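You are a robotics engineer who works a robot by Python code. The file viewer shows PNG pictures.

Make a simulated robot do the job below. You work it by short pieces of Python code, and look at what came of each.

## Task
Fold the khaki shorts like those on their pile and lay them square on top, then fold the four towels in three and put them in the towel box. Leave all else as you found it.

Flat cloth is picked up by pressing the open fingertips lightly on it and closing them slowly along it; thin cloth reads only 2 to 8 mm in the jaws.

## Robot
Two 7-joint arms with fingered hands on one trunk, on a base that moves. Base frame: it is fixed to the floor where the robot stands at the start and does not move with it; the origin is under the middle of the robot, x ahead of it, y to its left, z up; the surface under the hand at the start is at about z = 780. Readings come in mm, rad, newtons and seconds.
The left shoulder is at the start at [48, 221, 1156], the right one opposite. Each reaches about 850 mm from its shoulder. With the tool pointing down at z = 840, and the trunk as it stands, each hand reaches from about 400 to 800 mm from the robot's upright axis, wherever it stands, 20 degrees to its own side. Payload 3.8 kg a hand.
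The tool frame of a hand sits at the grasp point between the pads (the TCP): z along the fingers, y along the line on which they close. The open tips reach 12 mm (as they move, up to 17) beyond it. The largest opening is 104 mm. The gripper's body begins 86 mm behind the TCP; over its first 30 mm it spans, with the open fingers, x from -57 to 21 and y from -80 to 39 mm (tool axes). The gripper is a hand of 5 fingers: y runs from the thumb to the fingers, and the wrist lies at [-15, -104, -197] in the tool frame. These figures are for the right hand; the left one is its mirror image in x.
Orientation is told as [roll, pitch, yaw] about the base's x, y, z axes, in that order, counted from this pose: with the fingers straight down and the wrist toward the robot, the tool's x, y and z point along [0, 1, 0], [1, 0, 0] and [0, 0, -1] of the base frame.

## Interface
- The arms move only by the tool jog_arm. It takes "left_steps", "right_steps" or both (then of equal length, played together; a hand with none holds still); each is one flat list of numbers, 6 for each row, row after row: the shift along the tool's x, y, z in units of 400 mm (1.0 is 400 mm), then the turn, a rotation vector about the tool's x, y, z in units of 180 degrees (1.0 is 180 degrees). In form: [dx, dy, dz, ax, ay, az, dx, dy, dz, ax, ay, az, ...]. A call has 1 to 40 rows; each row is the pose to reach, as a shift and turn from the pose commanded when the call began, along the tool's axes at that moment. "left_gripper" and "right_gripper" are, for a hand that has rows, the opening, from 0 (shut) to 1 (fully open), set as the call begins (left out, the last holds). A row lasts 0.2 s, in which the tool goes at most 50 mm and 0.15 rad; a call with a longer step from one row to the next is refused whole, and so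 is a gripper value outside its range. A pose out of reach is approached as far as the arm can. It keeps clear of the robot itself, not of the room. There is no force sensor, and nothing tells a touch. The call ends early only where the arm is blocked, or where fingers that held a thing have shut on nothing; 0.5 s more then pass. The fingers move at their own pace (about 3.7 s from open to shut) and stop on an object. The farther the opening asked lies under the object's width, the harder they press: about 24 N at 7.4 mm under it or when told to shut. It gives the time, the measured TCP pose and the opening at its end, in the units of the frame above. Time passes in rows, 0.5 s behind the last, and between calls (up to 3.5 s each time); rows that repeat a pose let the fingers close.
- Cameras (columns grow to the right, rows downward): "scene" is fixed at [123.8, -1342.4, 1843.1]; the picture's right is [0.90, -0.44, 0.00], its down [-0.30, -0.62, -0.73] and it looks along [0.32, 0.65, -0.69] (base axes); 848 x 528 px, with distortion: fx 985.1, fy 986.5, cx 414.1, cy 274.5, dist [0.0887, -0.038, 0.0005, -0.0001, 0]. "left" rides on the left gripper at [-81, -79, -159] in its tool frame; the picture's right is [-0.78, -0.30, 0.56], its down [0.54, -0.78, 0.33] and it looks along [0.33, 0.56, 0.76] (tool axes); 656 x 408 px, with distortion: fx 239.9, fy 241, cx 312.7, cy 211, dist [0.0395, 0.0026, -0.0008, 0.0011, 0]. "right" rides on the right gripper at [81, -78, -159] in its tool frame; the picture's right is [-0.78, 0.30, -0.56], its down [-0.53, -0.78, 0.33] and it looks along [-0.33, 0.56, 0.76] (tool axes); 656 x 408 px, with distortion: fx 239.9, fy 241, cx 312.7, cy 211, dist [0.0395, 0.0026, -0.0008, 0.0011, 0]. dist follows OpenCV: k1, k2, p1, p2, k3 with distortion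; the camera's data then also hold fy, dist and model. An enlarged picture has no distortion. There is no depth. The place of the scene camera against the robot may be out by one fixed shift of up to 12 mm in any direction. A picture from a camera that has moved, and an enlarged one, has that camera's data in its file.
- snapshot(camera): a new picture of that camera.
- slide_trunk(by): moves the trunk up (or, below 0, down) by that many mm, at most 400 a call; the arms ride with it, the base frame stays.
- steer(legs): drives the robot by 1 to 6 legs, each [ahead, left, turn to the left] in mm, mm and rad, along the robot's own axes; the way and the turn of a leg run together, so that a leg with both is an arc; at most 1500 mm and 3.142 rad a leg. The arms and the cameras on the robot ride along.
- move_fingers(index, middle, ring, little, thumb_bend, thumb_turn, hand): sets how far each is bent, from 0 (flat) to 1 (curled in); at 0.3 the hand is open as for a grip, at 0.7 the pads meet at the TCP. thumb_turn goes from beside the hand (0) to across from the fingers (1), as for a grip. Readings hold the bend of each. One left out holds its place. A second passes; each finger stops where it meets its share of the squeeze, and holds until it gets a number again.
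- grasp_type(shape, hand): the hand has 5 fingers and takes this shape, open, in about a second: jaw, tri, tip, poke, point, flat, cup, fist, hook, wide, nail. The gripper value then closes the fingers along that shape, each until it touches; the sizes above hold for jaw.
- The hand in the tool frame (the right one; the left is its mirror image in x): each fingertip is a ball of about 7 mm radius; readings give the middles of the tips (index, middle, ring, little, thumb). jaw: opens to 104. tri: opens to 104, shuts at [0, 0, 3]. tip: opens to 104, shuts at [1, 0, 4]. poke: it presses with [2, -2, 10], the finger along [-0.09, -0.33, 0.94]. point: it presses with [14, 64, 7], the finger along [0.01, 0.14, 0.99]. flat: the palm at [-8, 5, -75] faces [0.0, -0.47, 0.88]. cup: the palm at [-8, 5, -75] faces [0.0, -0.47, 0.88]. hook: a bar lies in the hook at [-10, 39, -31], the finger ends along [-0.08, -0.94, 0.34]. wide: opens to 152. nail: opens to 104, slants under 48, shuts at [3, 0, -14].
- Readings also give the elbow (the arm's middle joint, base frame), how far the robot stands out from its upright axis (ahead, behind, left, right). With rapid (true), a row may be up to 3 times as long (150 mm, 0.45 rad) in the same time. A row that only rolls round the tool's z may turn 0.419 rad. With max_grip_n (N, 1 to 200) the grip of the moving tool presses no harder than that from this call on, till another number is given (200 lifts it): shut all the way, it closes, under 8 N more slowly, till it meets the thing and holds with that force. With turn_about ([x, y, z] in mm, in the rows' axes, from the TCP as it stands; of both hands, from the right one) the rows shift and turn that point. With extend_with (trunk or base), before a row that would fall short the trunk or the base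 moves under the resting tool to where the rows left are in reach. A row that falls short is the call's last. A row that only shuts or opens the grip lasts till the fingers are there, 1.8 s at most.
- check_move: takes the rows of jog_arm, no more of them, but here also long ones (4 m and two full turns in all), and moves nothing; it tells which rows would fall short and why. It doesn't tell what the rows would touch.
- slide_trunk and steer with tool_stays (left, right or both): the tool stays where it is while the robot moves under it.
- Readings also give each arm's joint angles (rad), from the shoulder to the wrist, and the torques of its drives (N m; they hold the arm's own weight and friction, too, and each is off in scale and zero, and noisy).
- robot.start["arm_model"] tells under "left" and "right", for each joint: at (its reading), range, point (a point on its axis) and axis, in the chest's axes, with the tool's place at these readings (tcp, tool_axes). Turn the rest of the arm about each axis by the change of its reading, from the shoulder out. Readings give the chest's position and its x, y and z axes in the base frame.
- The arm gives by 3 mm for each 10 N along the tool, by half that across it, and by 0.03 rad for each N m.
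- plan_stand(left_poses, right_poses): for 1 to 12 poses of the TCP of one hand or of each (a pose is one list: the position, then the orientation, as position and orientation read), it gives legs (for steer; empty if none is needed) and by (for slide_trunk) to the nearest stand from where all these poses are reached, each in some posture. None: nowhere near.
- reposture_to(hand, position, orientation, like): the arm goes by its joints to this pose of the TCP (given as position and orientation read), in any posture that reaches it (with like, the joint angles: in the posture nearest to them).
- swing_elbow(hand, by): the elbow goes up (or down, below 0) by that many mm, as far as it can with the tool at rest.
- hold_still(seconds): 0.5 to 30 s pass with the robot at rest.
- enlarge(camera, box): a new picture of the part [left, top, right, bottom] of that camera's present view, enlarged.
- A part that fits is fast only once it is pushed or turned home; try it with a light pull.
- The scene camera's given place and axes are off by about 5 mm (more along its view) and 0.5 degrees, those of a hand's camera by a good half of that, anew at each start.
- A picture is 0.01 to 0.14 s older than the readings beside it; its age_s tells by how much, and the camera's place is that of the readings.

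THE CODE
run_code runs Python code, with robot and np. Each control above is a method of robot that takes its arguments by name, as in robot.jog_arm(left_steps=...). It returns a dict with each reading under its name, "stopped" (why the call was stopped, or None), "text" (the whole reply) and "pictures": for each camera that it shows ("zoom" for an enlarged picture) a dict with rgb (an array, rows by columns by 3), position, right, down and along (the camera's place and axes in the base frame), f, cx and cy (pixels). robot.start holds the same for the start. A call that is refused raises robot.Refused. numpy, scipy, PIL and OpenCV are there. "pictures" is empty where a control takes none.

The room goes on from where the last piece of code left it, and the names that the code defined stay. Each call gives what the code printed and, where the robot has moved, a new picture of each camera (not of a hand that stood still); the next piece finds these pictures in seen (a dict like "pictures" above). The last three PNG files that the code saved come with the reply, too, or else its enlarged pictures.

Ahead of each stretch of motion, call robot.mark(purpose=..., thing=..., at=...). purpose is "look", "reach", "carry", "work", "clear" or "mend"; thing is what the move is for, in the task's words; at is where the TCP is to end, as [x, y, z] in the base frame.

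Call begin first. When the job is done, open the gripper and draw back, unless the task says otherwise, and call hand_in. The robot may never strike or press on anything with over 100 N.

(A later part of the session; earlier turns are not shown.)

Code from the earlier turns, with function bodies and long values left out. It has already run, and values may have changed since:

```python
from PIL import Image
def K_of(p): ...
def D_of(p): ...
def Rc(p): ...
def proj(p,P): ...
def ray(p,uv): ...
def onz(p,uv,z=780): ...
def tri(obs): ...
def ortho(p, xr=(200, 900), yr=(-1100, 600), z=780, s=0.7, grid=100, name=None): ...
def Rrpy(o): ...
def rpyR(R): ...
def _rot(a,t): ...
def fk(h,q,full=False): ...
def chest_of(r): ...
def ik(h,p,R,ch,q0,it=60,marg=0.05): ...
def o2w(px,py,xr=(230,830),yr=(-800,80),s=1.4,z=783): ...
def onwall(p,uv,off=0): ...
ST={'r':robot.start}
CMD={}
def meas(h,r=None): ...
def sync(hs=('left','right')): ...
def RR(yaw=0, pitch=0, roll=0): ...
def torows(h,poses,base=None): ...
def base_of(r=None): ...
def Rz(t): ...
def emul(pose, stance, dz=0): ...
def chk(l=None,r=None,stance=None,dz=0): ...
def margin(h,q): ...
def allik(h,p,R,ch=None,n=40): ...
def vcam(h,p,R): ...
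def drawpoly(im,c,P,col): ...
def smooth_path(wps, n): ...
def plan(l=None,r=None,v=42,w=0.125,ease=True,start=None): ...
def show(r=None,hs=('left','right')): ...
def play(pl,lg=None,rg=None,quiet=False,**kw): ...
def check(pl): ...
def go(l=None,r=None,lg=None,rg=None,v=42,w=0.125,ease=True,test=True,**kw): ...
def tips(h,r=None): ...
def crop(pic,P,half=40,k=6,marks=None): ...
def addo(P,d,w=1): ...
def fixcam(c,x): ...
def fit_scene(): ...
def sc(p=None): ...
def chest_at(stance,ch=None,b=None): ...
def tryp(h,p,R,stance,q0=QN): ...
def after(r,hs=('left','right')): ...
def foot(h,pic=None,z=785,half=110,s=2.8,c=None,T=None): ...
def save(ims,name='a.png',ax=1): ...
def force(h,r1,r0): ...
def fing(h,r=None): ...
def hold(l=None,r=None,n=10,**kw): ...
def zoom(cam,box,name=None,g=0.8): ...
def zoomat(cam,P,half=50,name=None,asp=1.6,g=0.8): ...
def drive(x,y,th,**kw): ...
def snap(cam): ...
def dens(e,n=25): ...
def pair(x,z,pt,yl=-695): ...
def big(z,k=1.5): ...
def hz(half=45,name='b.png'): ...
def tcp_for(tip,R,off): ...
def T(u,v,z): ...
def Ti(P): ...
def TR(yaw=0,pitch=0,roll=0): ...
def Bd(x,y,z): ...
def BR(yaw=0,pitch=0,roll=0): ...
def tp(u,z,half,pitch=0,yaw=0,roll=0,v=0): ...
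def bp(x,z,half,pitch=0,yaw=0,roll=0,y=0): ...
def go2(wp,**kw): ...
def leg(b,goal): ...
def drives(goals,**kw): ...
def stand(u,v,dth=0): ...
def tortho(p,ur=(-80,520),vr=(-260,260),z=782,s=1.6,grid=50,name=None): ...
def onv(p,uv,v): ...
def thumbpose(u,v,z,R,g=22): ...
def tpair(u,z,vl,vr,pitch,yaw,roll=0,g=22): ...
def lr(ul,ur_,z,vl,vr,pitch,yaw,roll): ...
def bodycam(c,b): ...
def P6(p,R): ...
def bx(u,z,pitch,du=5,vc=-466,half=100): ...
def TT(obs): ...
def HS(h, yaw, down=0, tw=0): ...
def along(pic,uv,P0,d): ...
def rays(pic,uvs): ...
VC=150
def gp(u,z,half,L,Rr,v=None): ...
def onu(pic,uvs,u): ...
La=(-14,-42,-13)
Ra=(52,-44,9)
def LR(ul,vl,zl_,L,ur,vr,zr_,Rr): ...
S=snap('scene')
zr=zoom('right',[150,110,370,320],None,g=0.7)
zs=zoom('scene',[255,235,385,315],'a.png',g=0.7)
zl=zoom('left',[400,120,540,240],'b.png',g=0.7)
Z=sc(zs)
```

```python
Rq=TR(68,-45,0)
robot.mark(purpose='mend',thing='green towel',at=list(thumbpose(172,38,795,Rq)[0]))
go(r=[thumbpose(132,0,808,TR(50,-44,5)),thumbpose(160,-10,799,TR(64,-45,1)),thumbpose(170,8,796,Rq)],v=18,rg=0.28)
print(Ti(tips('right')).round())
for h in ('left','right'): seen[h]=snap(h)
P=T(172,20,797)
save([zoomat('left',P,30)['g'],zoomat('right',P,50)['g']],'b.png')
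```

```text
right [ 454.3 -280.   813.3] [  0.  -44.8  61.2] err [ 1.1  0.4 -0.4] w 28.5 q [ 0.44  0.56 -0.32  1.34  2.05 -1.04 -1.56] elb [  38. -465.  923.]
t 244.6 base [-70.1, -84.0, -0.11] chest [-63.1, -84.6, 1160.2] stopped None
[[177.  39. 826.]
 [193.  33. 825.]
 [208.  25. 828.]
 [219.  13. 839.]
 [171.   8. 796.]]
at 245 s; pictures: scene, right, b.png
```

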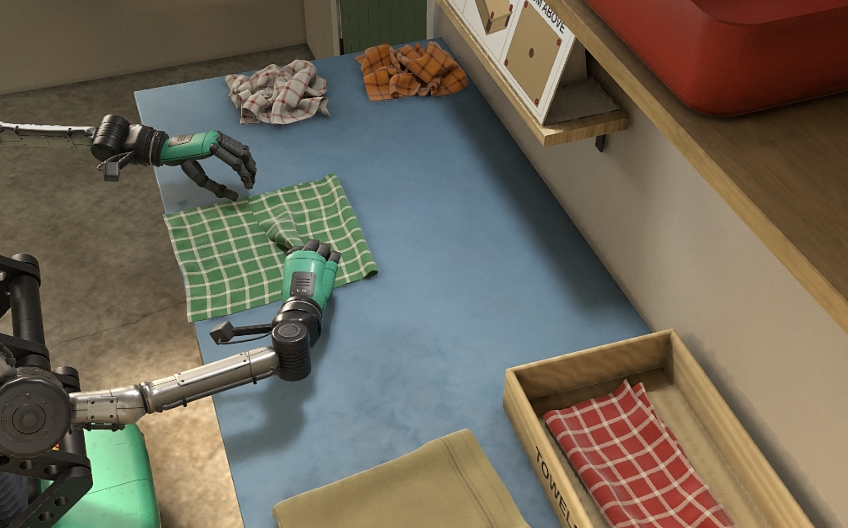

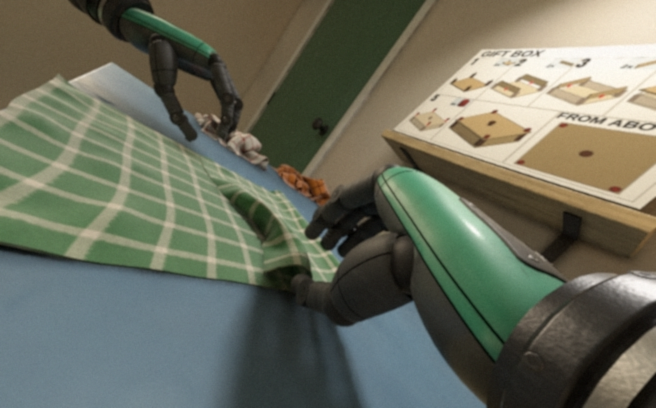

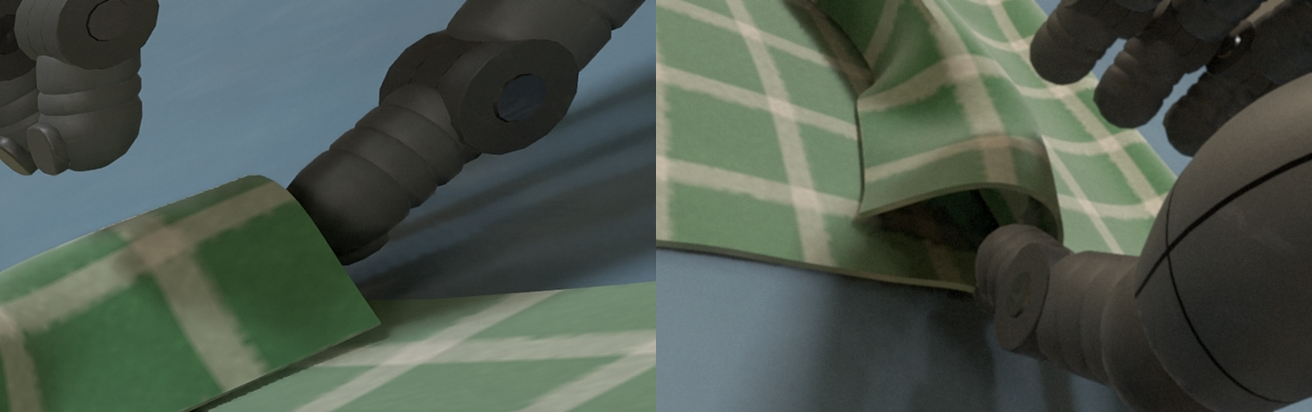

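```python
go(r=[thumbpose(170,33,795,Rq)],v=12)
p,R=CMD['right']
hold(r=(p+T(-1,-6,0)-T(0,0,0)+[0,0,-5],R),n=6,rg=0)
fing('right');print(Ti(tips('right')).round())
for h in ('left','right'): seen[h]=snap(h)
P=meas('right')[0]
save([zoomat('left',P,50)['g'],zoomat('right',P,70)['g']],'b.png')
```

```text
right [ 457.5 -255.6  811.9] [  0.1 -44.8  61.1] err [ 1.3 -0.  -0.8] w 28.5 q [ 0.44  0.52 -0.35  1.36  2.01 -1.   -1.53] elb [  41. -457.  918.]
t 245.6 base [-70.1, -84.0, -0.11] chest [-62.9, -84.6, 1160.2] stopped None
right [ 455.4 -261.3  807.1] [  0.1 -44.8  61.1] err [ 0.9  0.1 -0.6] w 0.0 q [ 0.44  0.54 -0.36  1.35  2.05 -1.   -1.56] elb [  39. -461.  919.]
t 247.3 base [-70.1, -84.0, -0.11] chest [-62.6, -84.7, 1159.3] stopped None
  right w 0.0 bend [0.69, 0.71, 0.72, 0.72, 0.7, 1.0] tips [[7, 5, 4], [-10, 2, 5], [-28, -1, 0], [-42, 2, -12], [0, -8, 4]]
[[171.  48. 807.]
 [186.  40. 805.]
 [200.  29. 806.]
 [211.  18. 817.]
 [174.  37. 799.]]
at 248 s; pictures: scene, right, b.png
```

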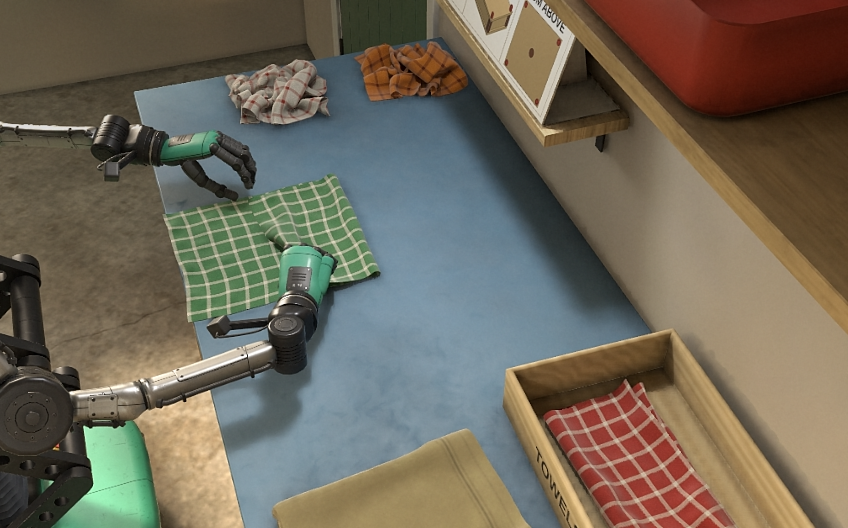

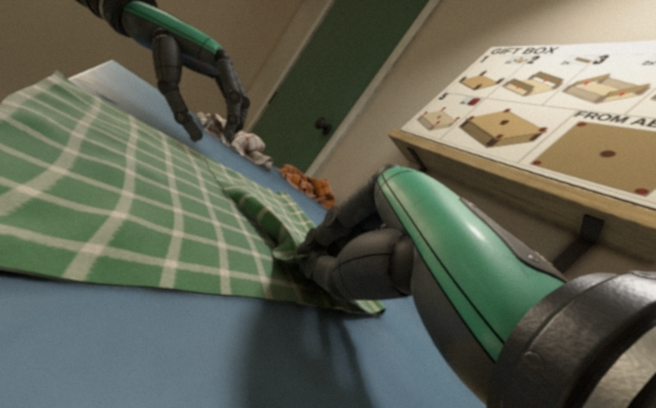

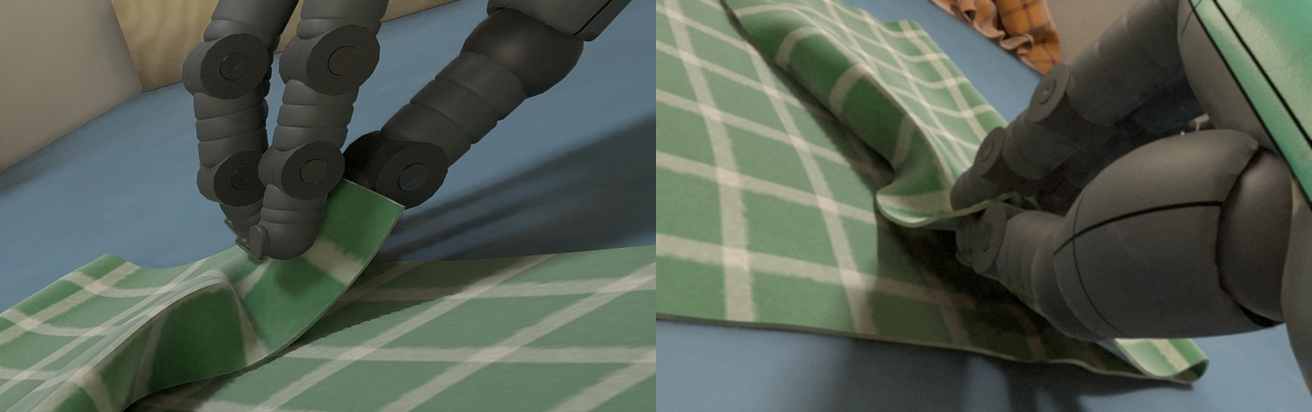

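```python
go(r=[(T(168,38,826),TR(76,-54,0)),(T(158,34,828),TR(82,-58,0))],v=8,w=0.07)
for h in ('left','right'): seen[h]=snap(h)
zr=zoom('right',[150,130,370,340],None,g=0.7)
zl=zoom('left',[330,90,590,310],None,g=0.7)
save([zl['g'],zr['g']],'b.png')
```

```text
right [ 438.9 -264.9  827.5] [ -0.3 -58.   75.5] err [ 1.   0.  -0.5] w 0.0 q [ 0.59  0.44 -0.32  1.02  2.22 -1.42 -1.76] elb [  80. -439.  925.]
t 249.3 base [-70.1, -84.0, -0.11] chest [-62.5, -84.6, 1159.3] stopped None
at 249 s; pictures: scene, right, b.png
```

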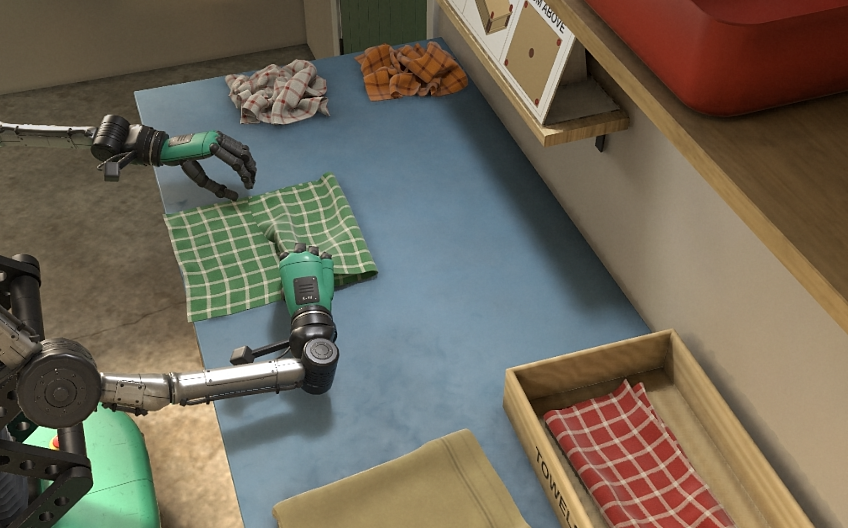

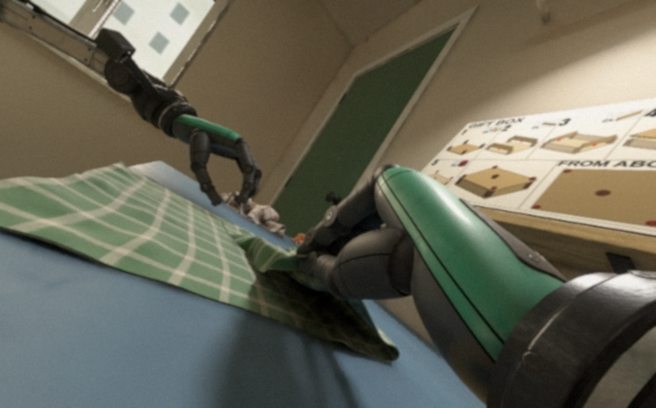

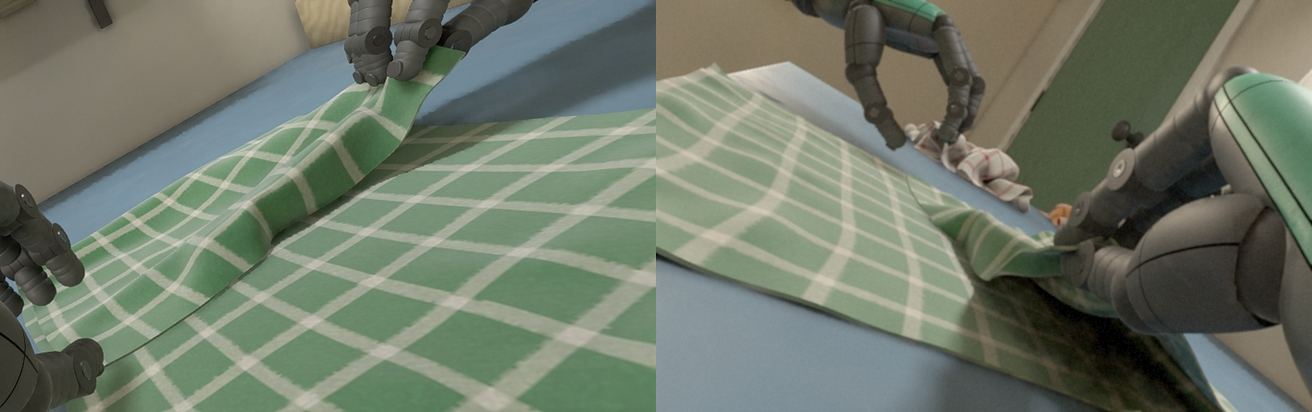

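```python
go(r=[(T(154,23,824),TR(84,-56,0)),(T(156,24,808),TR(82,-48,0))],v=8,w=0.07)
for h in ('left','right'): seen[h]=snap(h)
zr=zoom('right',[150,130,370,340],None,g=0.7)
zl=zoom('left',[330,90,590,310],None,g=0.7)
save([zl['g'],zr['g']],'b.png')
S=snap('scene');Image.fromarray(tortho(S,(-80,400),(-60,360),787,1.5,50)).save('c.png')
```

```text
right [ 436.  -275.   807.8] [  0.  -48.   75.3] err [ 1.3 -0.4 -0.2] w 0.0 q [ 0.59  0.5  -0.36  1.09  2.11 -1.36 -1.69] elb [  75. -454.  931.]
t 250.8 base [-70.1, -84.0, -0.11] chest [-62.5, -84.6, 1159.3] stopped None
at 251 s; pictures: scene, right, b.png, c.png
```

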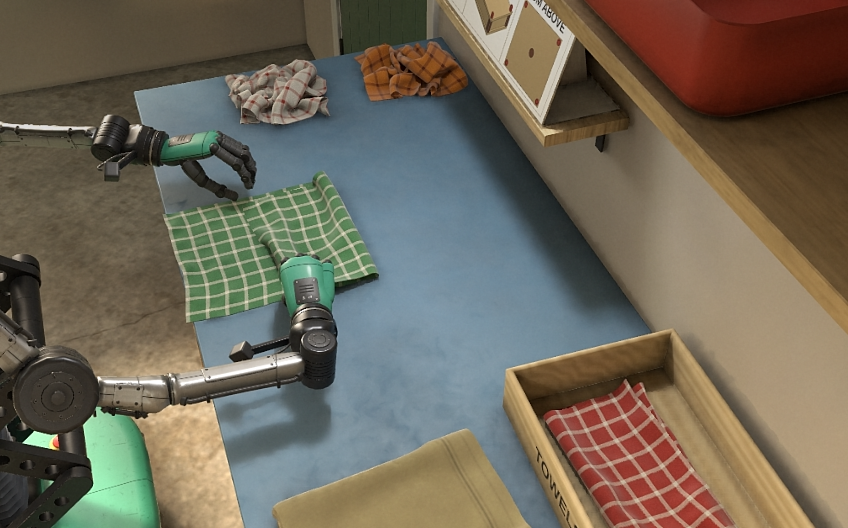

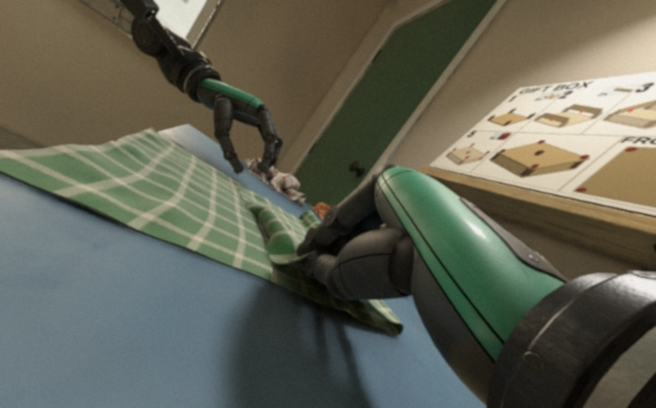

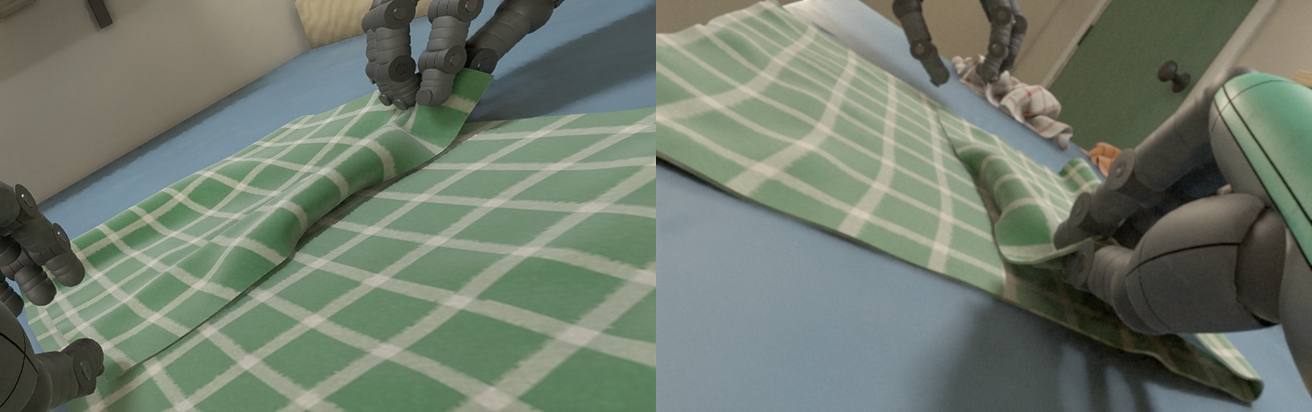

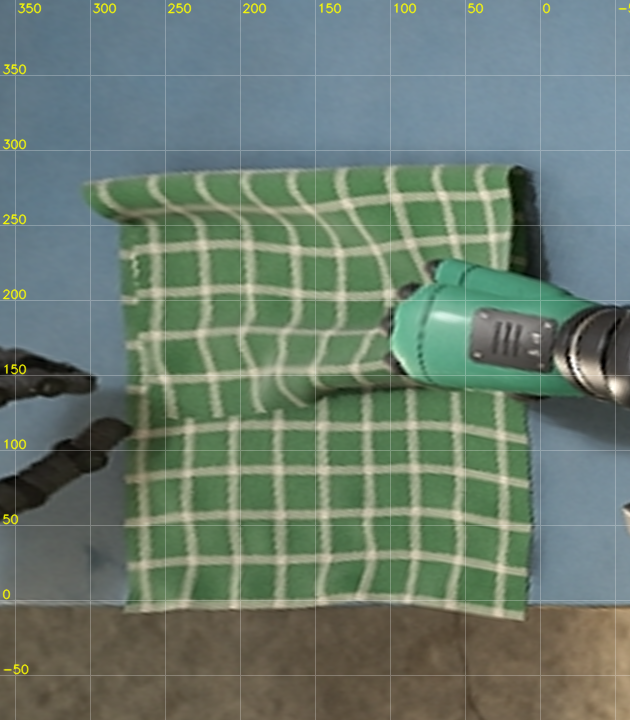

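```python
go(r=[(T(164,30,811),TR(70,-50,0)),(T(172,35,810),TR(60,-50,0))],v=6,w=0.07)
for h in ('left','right'): seen[h]=snap(h)
zr=zoom('right',[150,130,370,340],None,g=0.7)
zl=zoom('left',[330,90,590,310],None,g=0.7)
save([zl['g'],zr['g']],'b.png')
S=snap('scene');Image.fromarray(tortho(S,(-80,400),(-60,360),787,1.5,50)).save('c.png')
```

```text
right [ 453.2 -265.8  809.9] [ -0.  -49.9  53.3] err [ 1.3 -0.2 -0.1] w 0.0 q [ 0.31  0.51 -0.26  1.44  2.09 -0.88 -1.61] elb [   9. -451.  904.]
t 252.5 base [-70.1, -84.0, -0.11] chest [-62.8, -84.6, 1159.5] stopped None
at 253 s; pictures: scene, right, b.png, c.png
```

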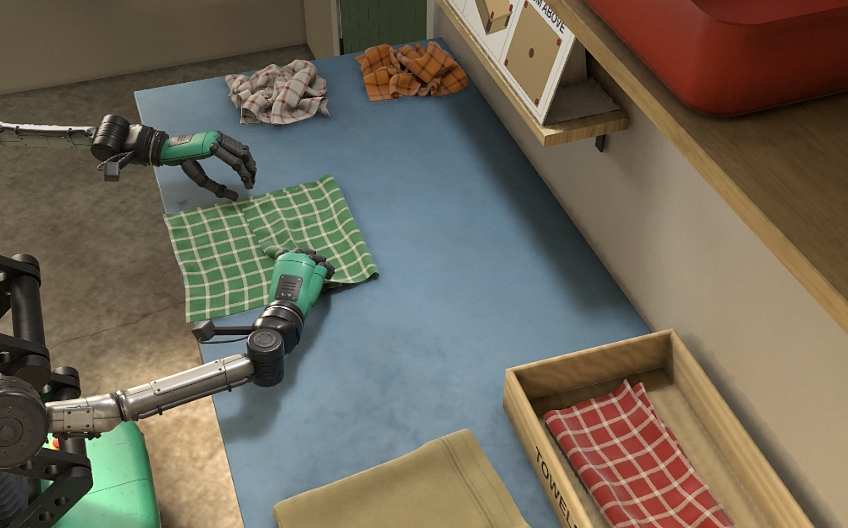

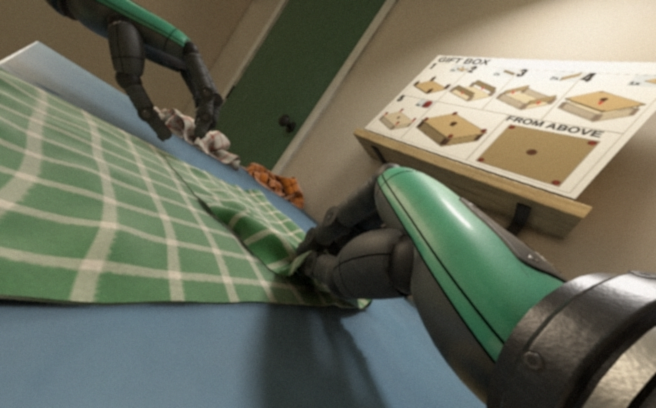

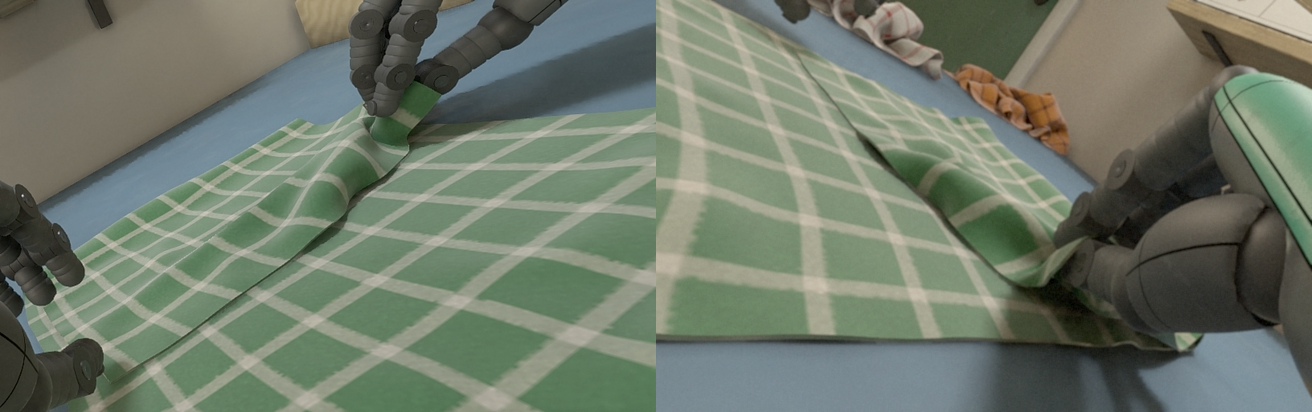

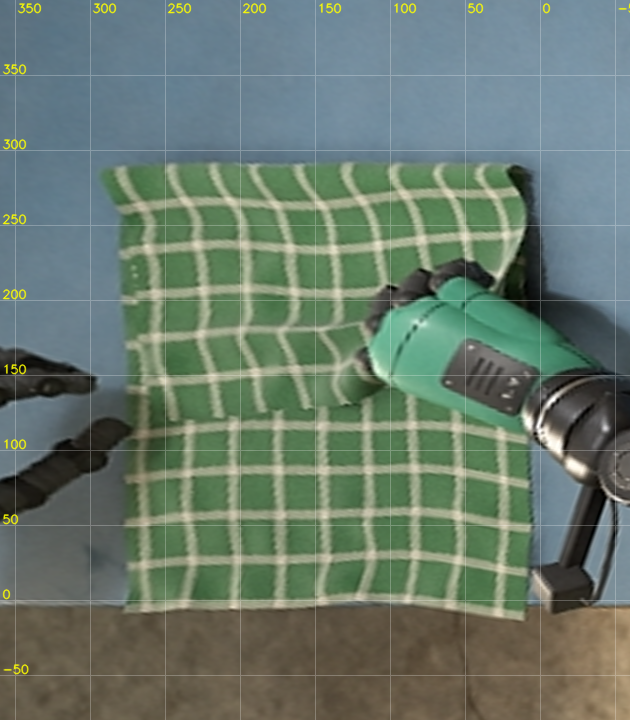

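```python
Rq=TR(66,-46,0)
go(r=[(T(161,33,806),Rq)],v=8,w=0.07)
robot.mark(purpose='clear',thing='green towel',at=list(T(130,-10,825)))
hold(r=(T(161,35,812),Rq),n=4,rg=0.22)
go(r=[(T(155,5,812),Rq),(T(128,-8,826),TR(54,-45,0))],v=14)
S=snap('scene');Image.fromarray(tortho(S,(-80,400),(-60,360),787,1.5,50)).save('c.png')
for h in ('left','right'): seen[h]=snap(h)
zl=zoom('left',[330,90,590,310],'b.png',g=0.7)
```

```text
right [ 441.7 -266.5  805.4] [ -0.1 -46.   59.3] err [ 0.9 -0.2 -0.6] w 0.0 q [ 0.36  0.55 -0.31  1.42  2.06 -0.96 -1.57] elb [  19. -463.  914.]
t 253.5 base [-70.1, -84.0, -0.11] chest [-62.7, -84.7, 1159.5] stopped None
right [ 442.  -264.2  811.3] [ -0.1 -46.   59.3] err [ 1.   0.1 -0.7] w 23.4 q [ 0.36  0.56 -0.31  1.44  2.05 -0.96 -1.55] elb [  18. -465.  915.]
t 254.7 base [-70.1, -84.0, -0.11] chest [-62.7, -84.7, 1159.5] stopped None
right [ 404.1 -302.5  826.2] [  0.  -44.8  47.1] err [0.9 0.6 0.2] w 23.0 q [ 0.06  0.7  -0.17  1.76  2.06 -0.7  -1.45] elb [ -57. -494.  927.]
t 256.3 base [-70.1, -84.0, -0.11] chest [-62.8, -84.9, 1159.3] stopped None
at 256 s; pictures: scene, right, c.png, b.png
```

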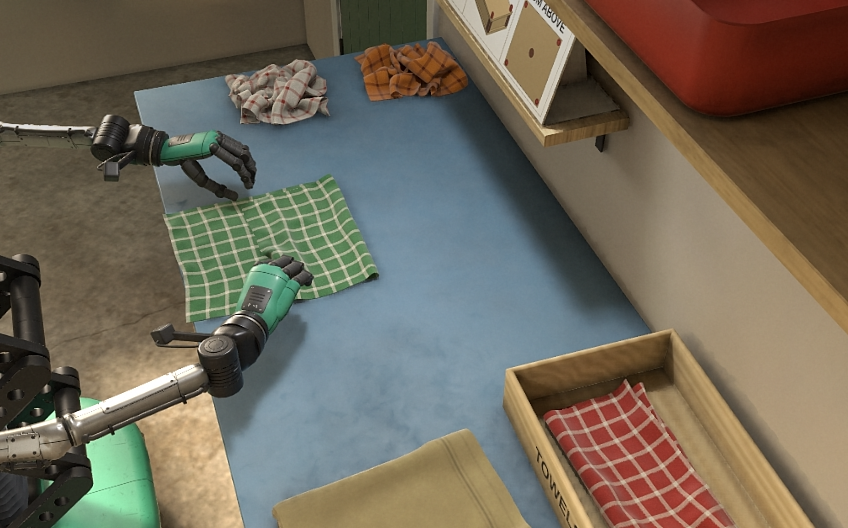

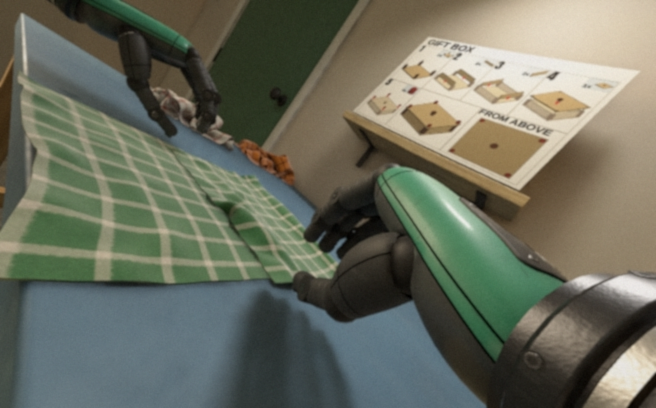

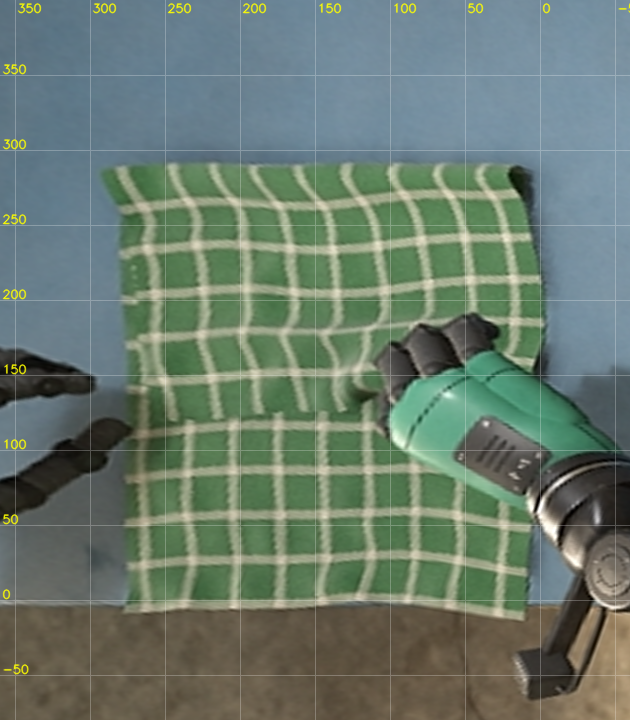

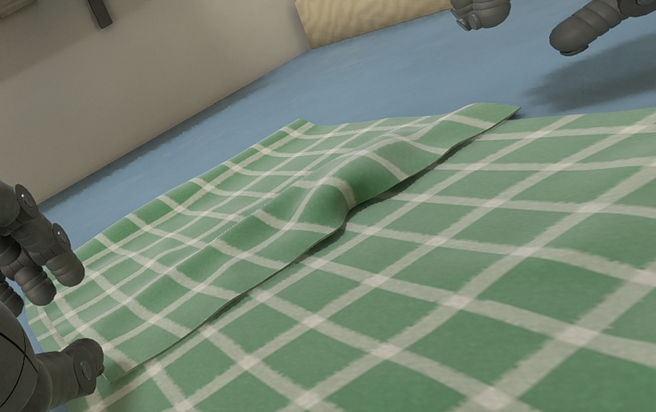

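```python
def fpair(u,z,vl,vr,pitch=-45,yaw=36,g=30,ur=None,zr=None):
    Rl,Rr=TR(-yaw,pitch,0),TR(yaw,pitch,0)
    return (tcp_for(T(u,vl,z),Rl,[-6,g,3]),Rl),(tcp_for(T(u if ur is None else ur,vr,z if zr is None else zr),Rr,[6,g,3]),Rr)
robot.mark(purpose='reach',thing='green towel',at=list(T(0,VC,770)))
go2([fpair(70,848,238,48),fpair(20,838,234,56),fpair(16,800,232,58)],v=[26,22,16],lg=0.45,rg=0.45)
r0=ST['r']
print(Ti(tips('left')).round(),Ti(tips('right')).round())
hz(60)
```

```text
left [308.8 -32.1 780.5] [  0.  -44.9 -42.8] err [ 1.5 -0.8 -0.4] w 46.8 q [-0.45  0.71 -0.32  2.15  0.1   0.09  0.25] elb [-79. 324. 948.]
right [ 283.8 -241.2  780.7] [ -0.2 -45.1  29.4] err [ 1.5 -0.3 -0.2] w 45.6 q [-0.56  0.39 -0.07  2.15  1.87 -0.35 -1.67] elb [-212. -400.  928.]
t 258.6 base [-70.1, -84.0, -0.11] chest [-62.6, -85.0, 1159.0] stopped None
[[ 18. 231. 799.]
 [ 28. 245. 799.]
 [ 36. 259. 802.]
 [ 40. 276. 812.]
 [-14. 261. 756.]] [[ 18.  59. 800.]
 [ 29.  45. 800.]
 [ 36.  30. 803.]
 [ 39.  13. 814.]
 [-13.  28. 756.]]
at 259 s; pictures: scene, right, left, b.png
```

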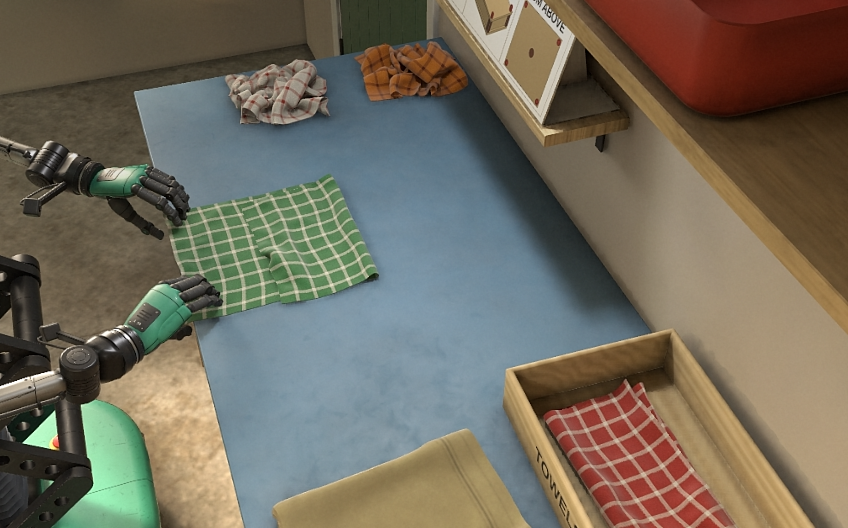

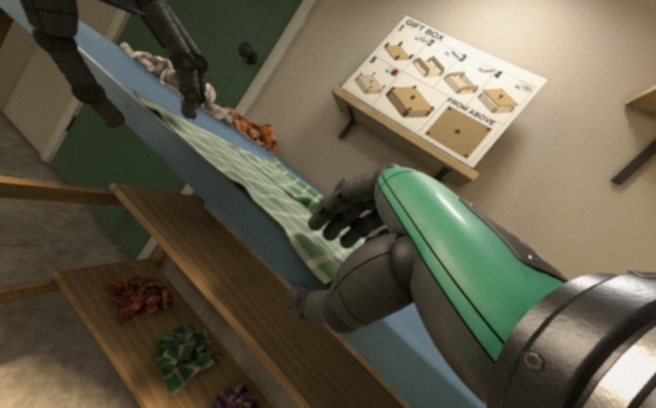

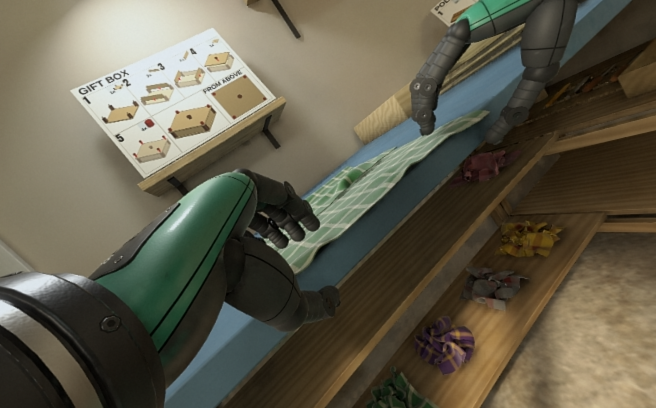

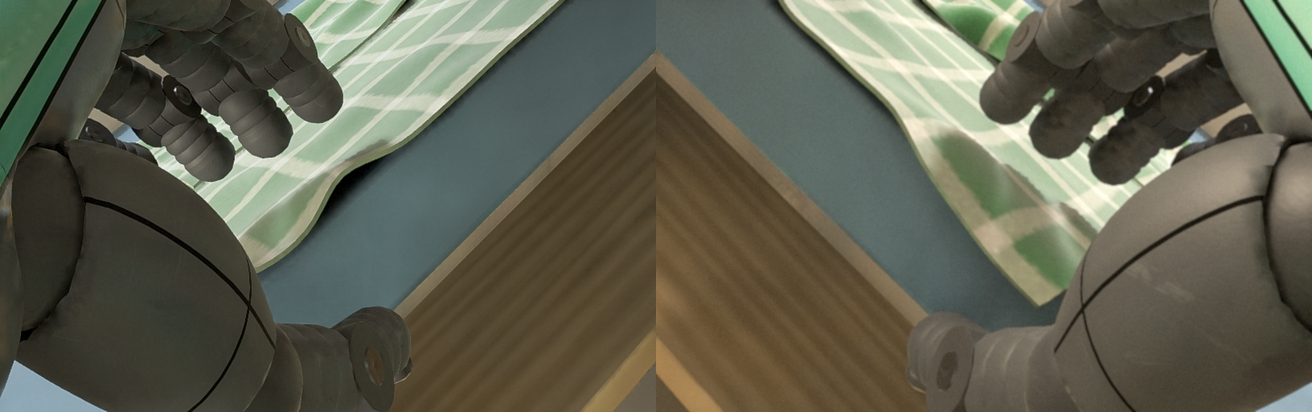

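```python
robot.mark(purpose='work',thing='green towel',at=list(T(-20,VC,770)))
go2([fpair(14,789.5,232,58)],v=6)
r1=ST['r']
for h in ('left','right'): print(h,force(h,r1,r0).round(1)); fing(h)
print(Ti(tips('left')).round(1),Ti(tips('right')).round(1))
hz(50)
```

```text
left [306.2 -31.3 770.1] [  0.  -44.9 -42.8] err [ 0.9 -0.3 -0.3] w 46.8 q [-0.45  0.7  -0.33  2.12  0.1   0.12  0.24] elb [-80. 321. 946.]
right [ 281.2 -240.4  771.3] [ -0.2 -45.2  29.4] err [0.9 0.3 0.9] w 46.4 q [-0.57  0.35 -0.06  2.12  1.89 -0.39 -1.73] elb [-213. -388.  925.]
t 259.3 base [-70.1, -84.0, -0.11] chest [-63.1, -84.9, 1159.0] stopped None
left [ 1.6 -1.  -0.5]
  left w 46.8 bend [0.52, 0.52, 0.52, 0.52, 0.51, 1.0] tips [[-6, 30, 4], [11, 30, 4], [27, 31, 0], [43, 33, -12], [0, -31, 3]]
right [ 0.5 -0.7  2.7]
  right w 46.4 bend [0.51, 0.51, 0.52, 0.52, 0.53, 1.0] tips [[6, 31, 4], [-11, 32, 4], [-28, 31, 0], [-43, 33, -13], [0, -31, 4]]
[[ 15.6 231.1 788.7]
 [ 25.7 245.  788.4]
 [ 33.2 259.7 791.9]
 [ 37.  276.4 802. ]
 [-17.  261.8 745.9]] [[ 15.8  59.5 790.4]
 [ 26.   46.1 791.3]
 [ 33.7  30.8 793.4]
 [ 36.3  13.6 804.2]
 [-15.8  28.2 746.8]]
at 259 s; pictures: scene, right, left, b.png
```

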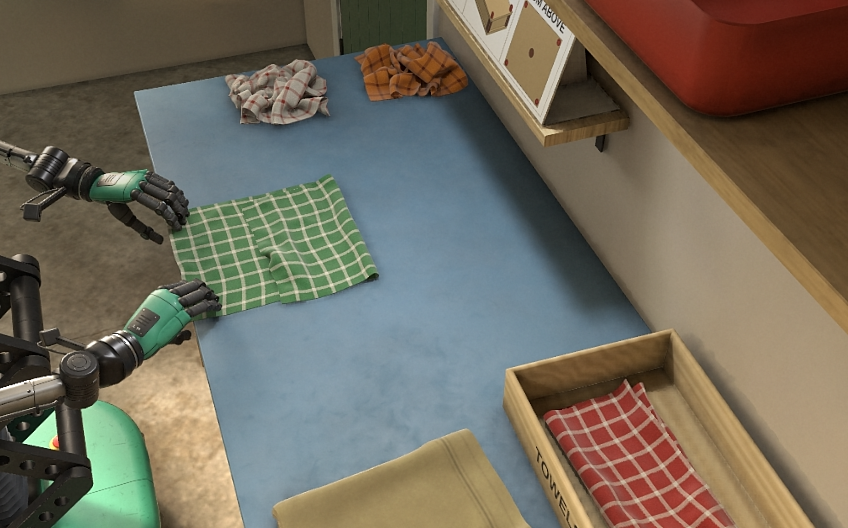

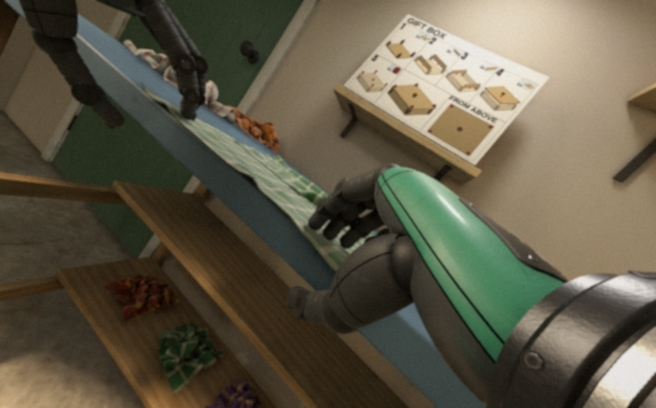

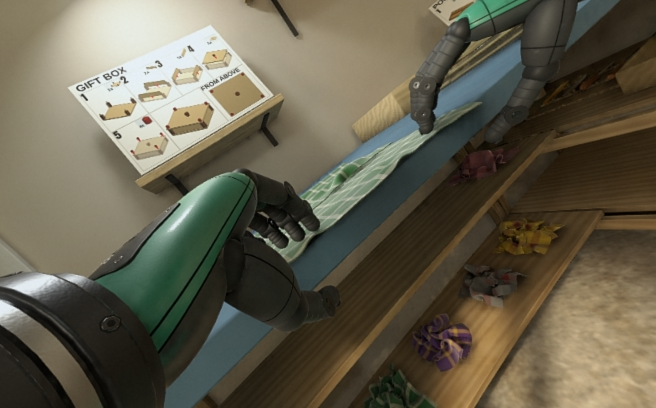

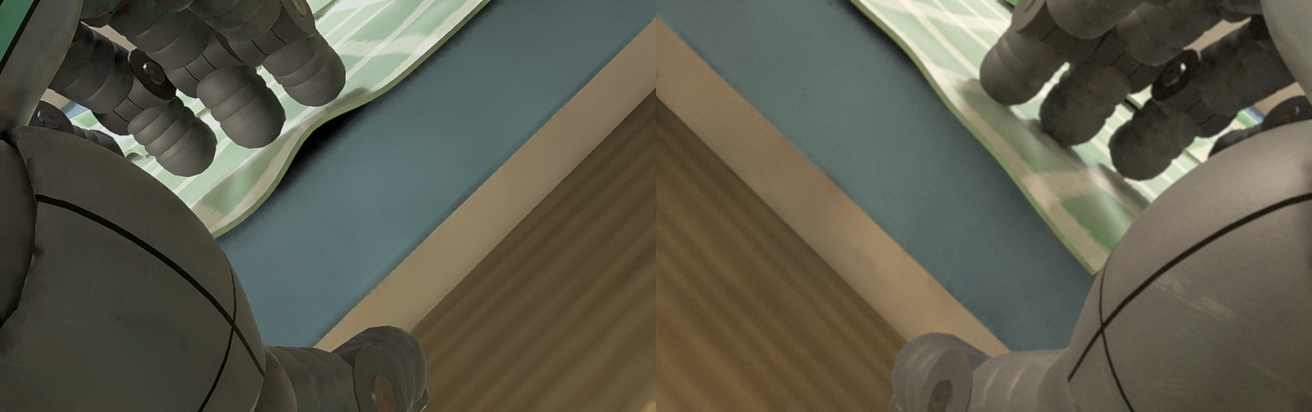

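```python
go2([fpair(14,786.3,232,58,zr=789.3)],v=6)
r1=ST['r']
F=force('left',r1,r0);print(F.round(1));fing('left')
if F[2]<1.0:
    go2([fpair(14,784.3,232,58,zr=789.3)],v=6);r1=ST['r'];print(force('left',r1,r0).round(1));fing('left');zl_=784.3
else: zl_=786.3
go2([fpair(-7,zl_,232,58,zr=789.3,ur=-3)],v=7)
S=snap('scene');Image.fromarray(tortho(S,(-80,400),(-60,360),787,1.5,50)).save('c.png')
hz(60)
```

```text
left [307.  -31.6 767.6] [  0.1 -45.  -42.9] err [ 1.7 -0.6  0.4] w 47.6 q [-0.44  0.69 -0.34  2.11  0.1   0.13  0.24] elb [-79. 320. 945.]
right [ 281.1 -240.2  771.2] [ -0.2 -45.3  29.4] err [0.8 0.5 1. ] w 48.0 q [-0.57  0.35 -0.06  2.12  1.89 -0.39 -1.73] elb [-214. -388.  925.]
t 259.9 base [-70.1, -84.0, -0.11] chest [-63.1, -84.8, 1159.0] stopped None
[-1.2  2.7  3.6]
  left w 47.6 bend [0.51, 0.52, 0.52, 0.52, 0.51, 1.0] tips [[-6, 30, 4], [11, 31, 4], [27, 31, 0], [43, 33, -12], [0, -31, 3]]
left [285.3 -29.  767.6] [  0.1 -44.9 -42.9] err [ 0.8 -0.5  0.4] w 47.2 q [-0.53  0.68 -0.3   2.15  0.08  0.15  0.22] elb [-98. 320. 954.]
right [ 265.  -238.5  771.7] [ -0.3 -45.4  29.4] err [1.6 0.2 1.5] w 47.2 q [-0.63  0.31 -0.03  2.15  1.91 -0.43 -1.78] elb [-229. -376.  932.]
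t 261.4 base [-70.1, -84.0, -0.11] chest [-63.0, -84.6, 1159.0] stopped None
at 261 s; pictures: scene, right, left, c.png, b.png
```

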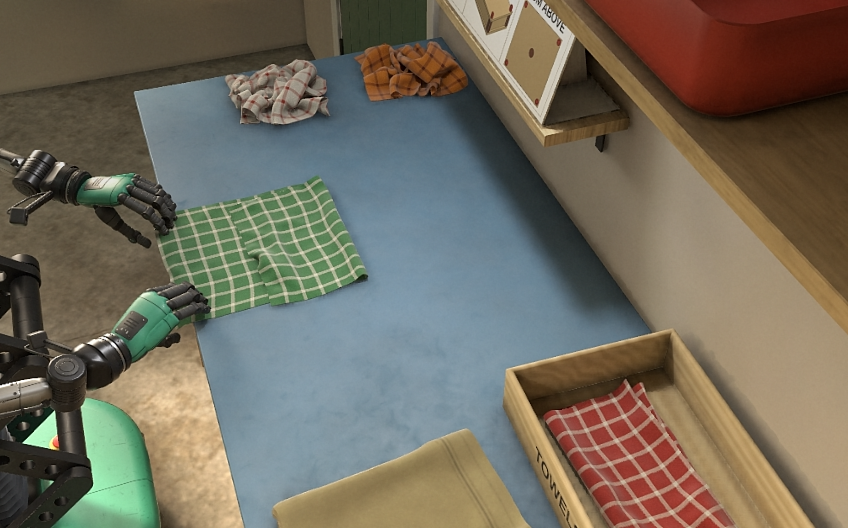

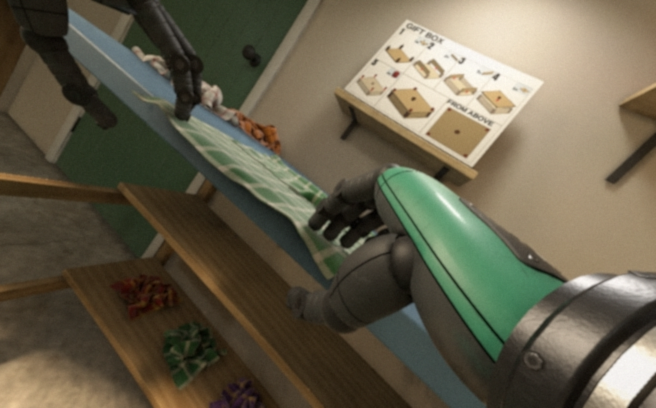

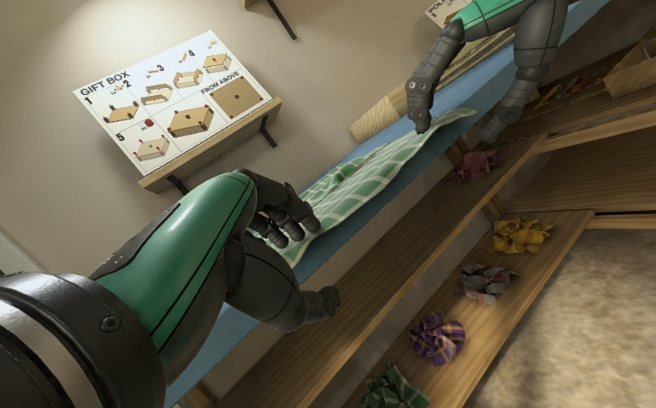

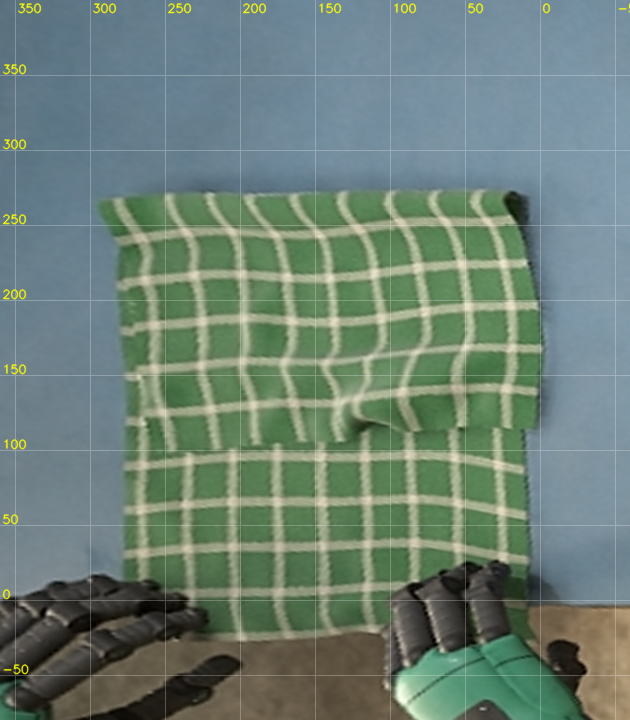

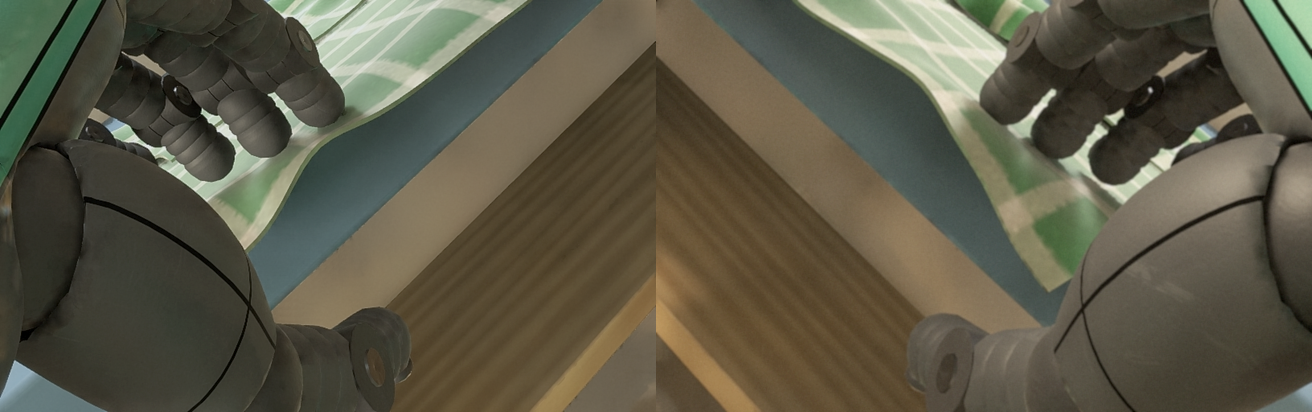

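```python
robot.mark(purpose='reach',thing='green towel',at=list(T(-5,VC,798)))
go2([tpair(-30,756,264,23,-45,36,g=31),tpair(-17,770,264,23,-45,36,g=31),tpair(-15,785,264,23,-45,36,g=31)],v=10)
print(Ti(tips('left')).round(1)[4],Ti(tips('right')).round(1)[4])
hz(60)
```

```text
left [309.4 -30.4 808.5] [  0.  -44.9 -42.8] err [ 1.5 -0.9 -0.5] w 47.2 q [-0.48  0.74 -0.27  2.25  0.12  0.03  0.27] elb [-80. 332. 957.]
right [ 283.2 -245.7  808.3] [  0.  -45.   29.3] err [ 1.1  0.  -0.7] w 46.8 q [-0.59  0.52 -0.07  2.24  1.83 -0.26 -1.53] elb [-210. -433.  943.]
t 263.1 base [-70.1, -84.0, -0.11] chest [-62.7, -84.9, 1159.3] stopped None
[-13.9 263.1 784.3] [-14.5  22.3 783.5]
at 263 s; pictures: scene, right, left, b.png
```

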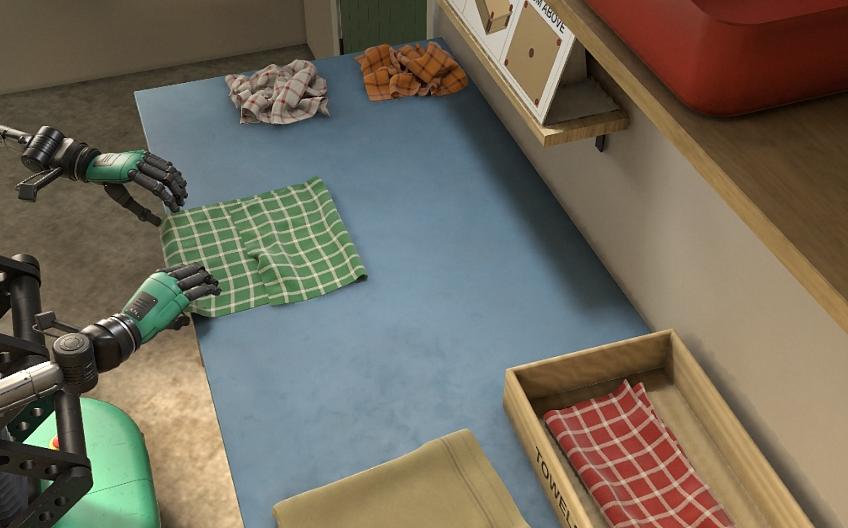

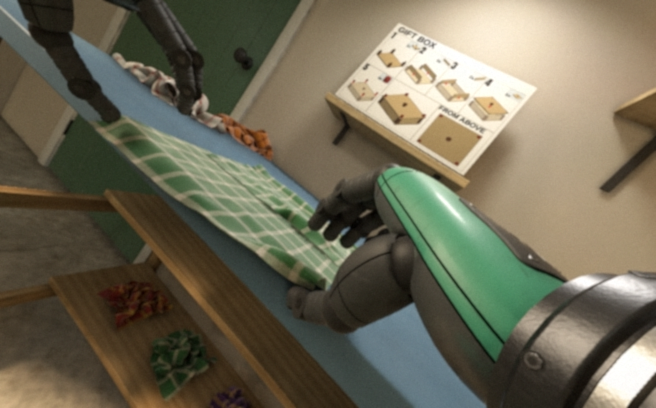

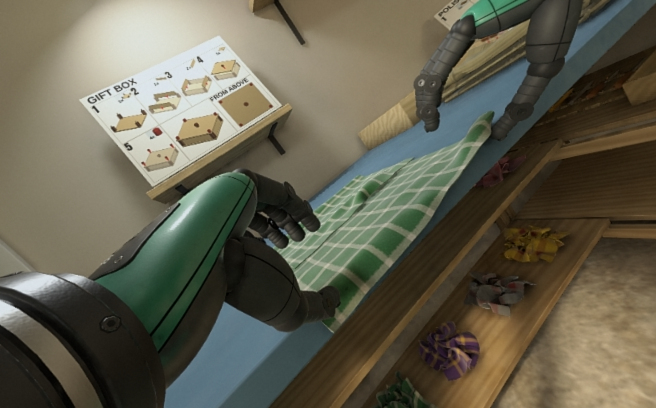

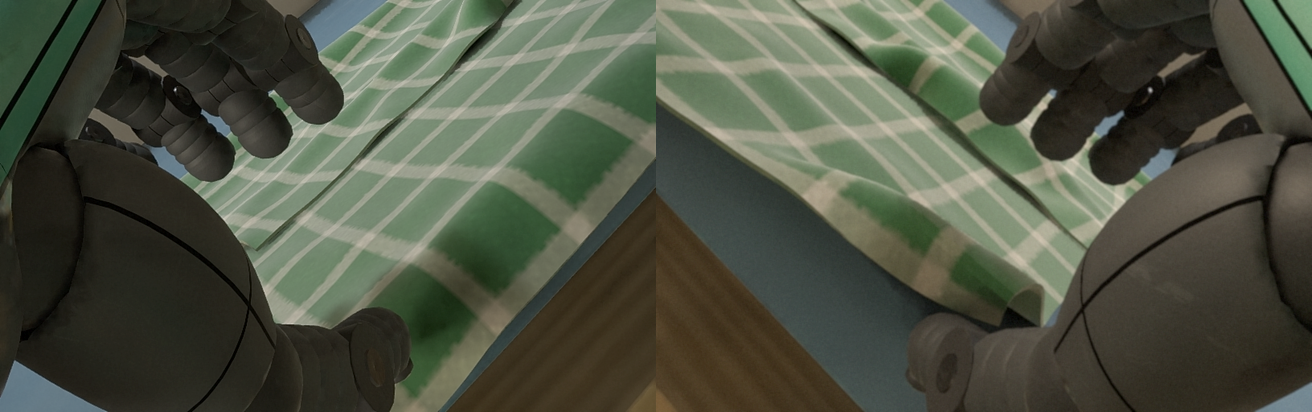

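```python
a=zoomat('right',T(-10,262,780),28,g=0.65);b=zoomat('left',T(-10,24,785),28,g=0.65)
save([a['g'],b['g']],'a.png')
zs=zoom('scene',[140,280,240,345],'b.png',g=0.7)
c=zoomat('right',T(-8,30,788),35,g=0.6);d=zoomat('left',T(-10,262,775),40,g=0.6)
save([d['g'],c['g']],'c.png')
```

```text
at 263 s; pictures: a.png, b.png, c.png
```

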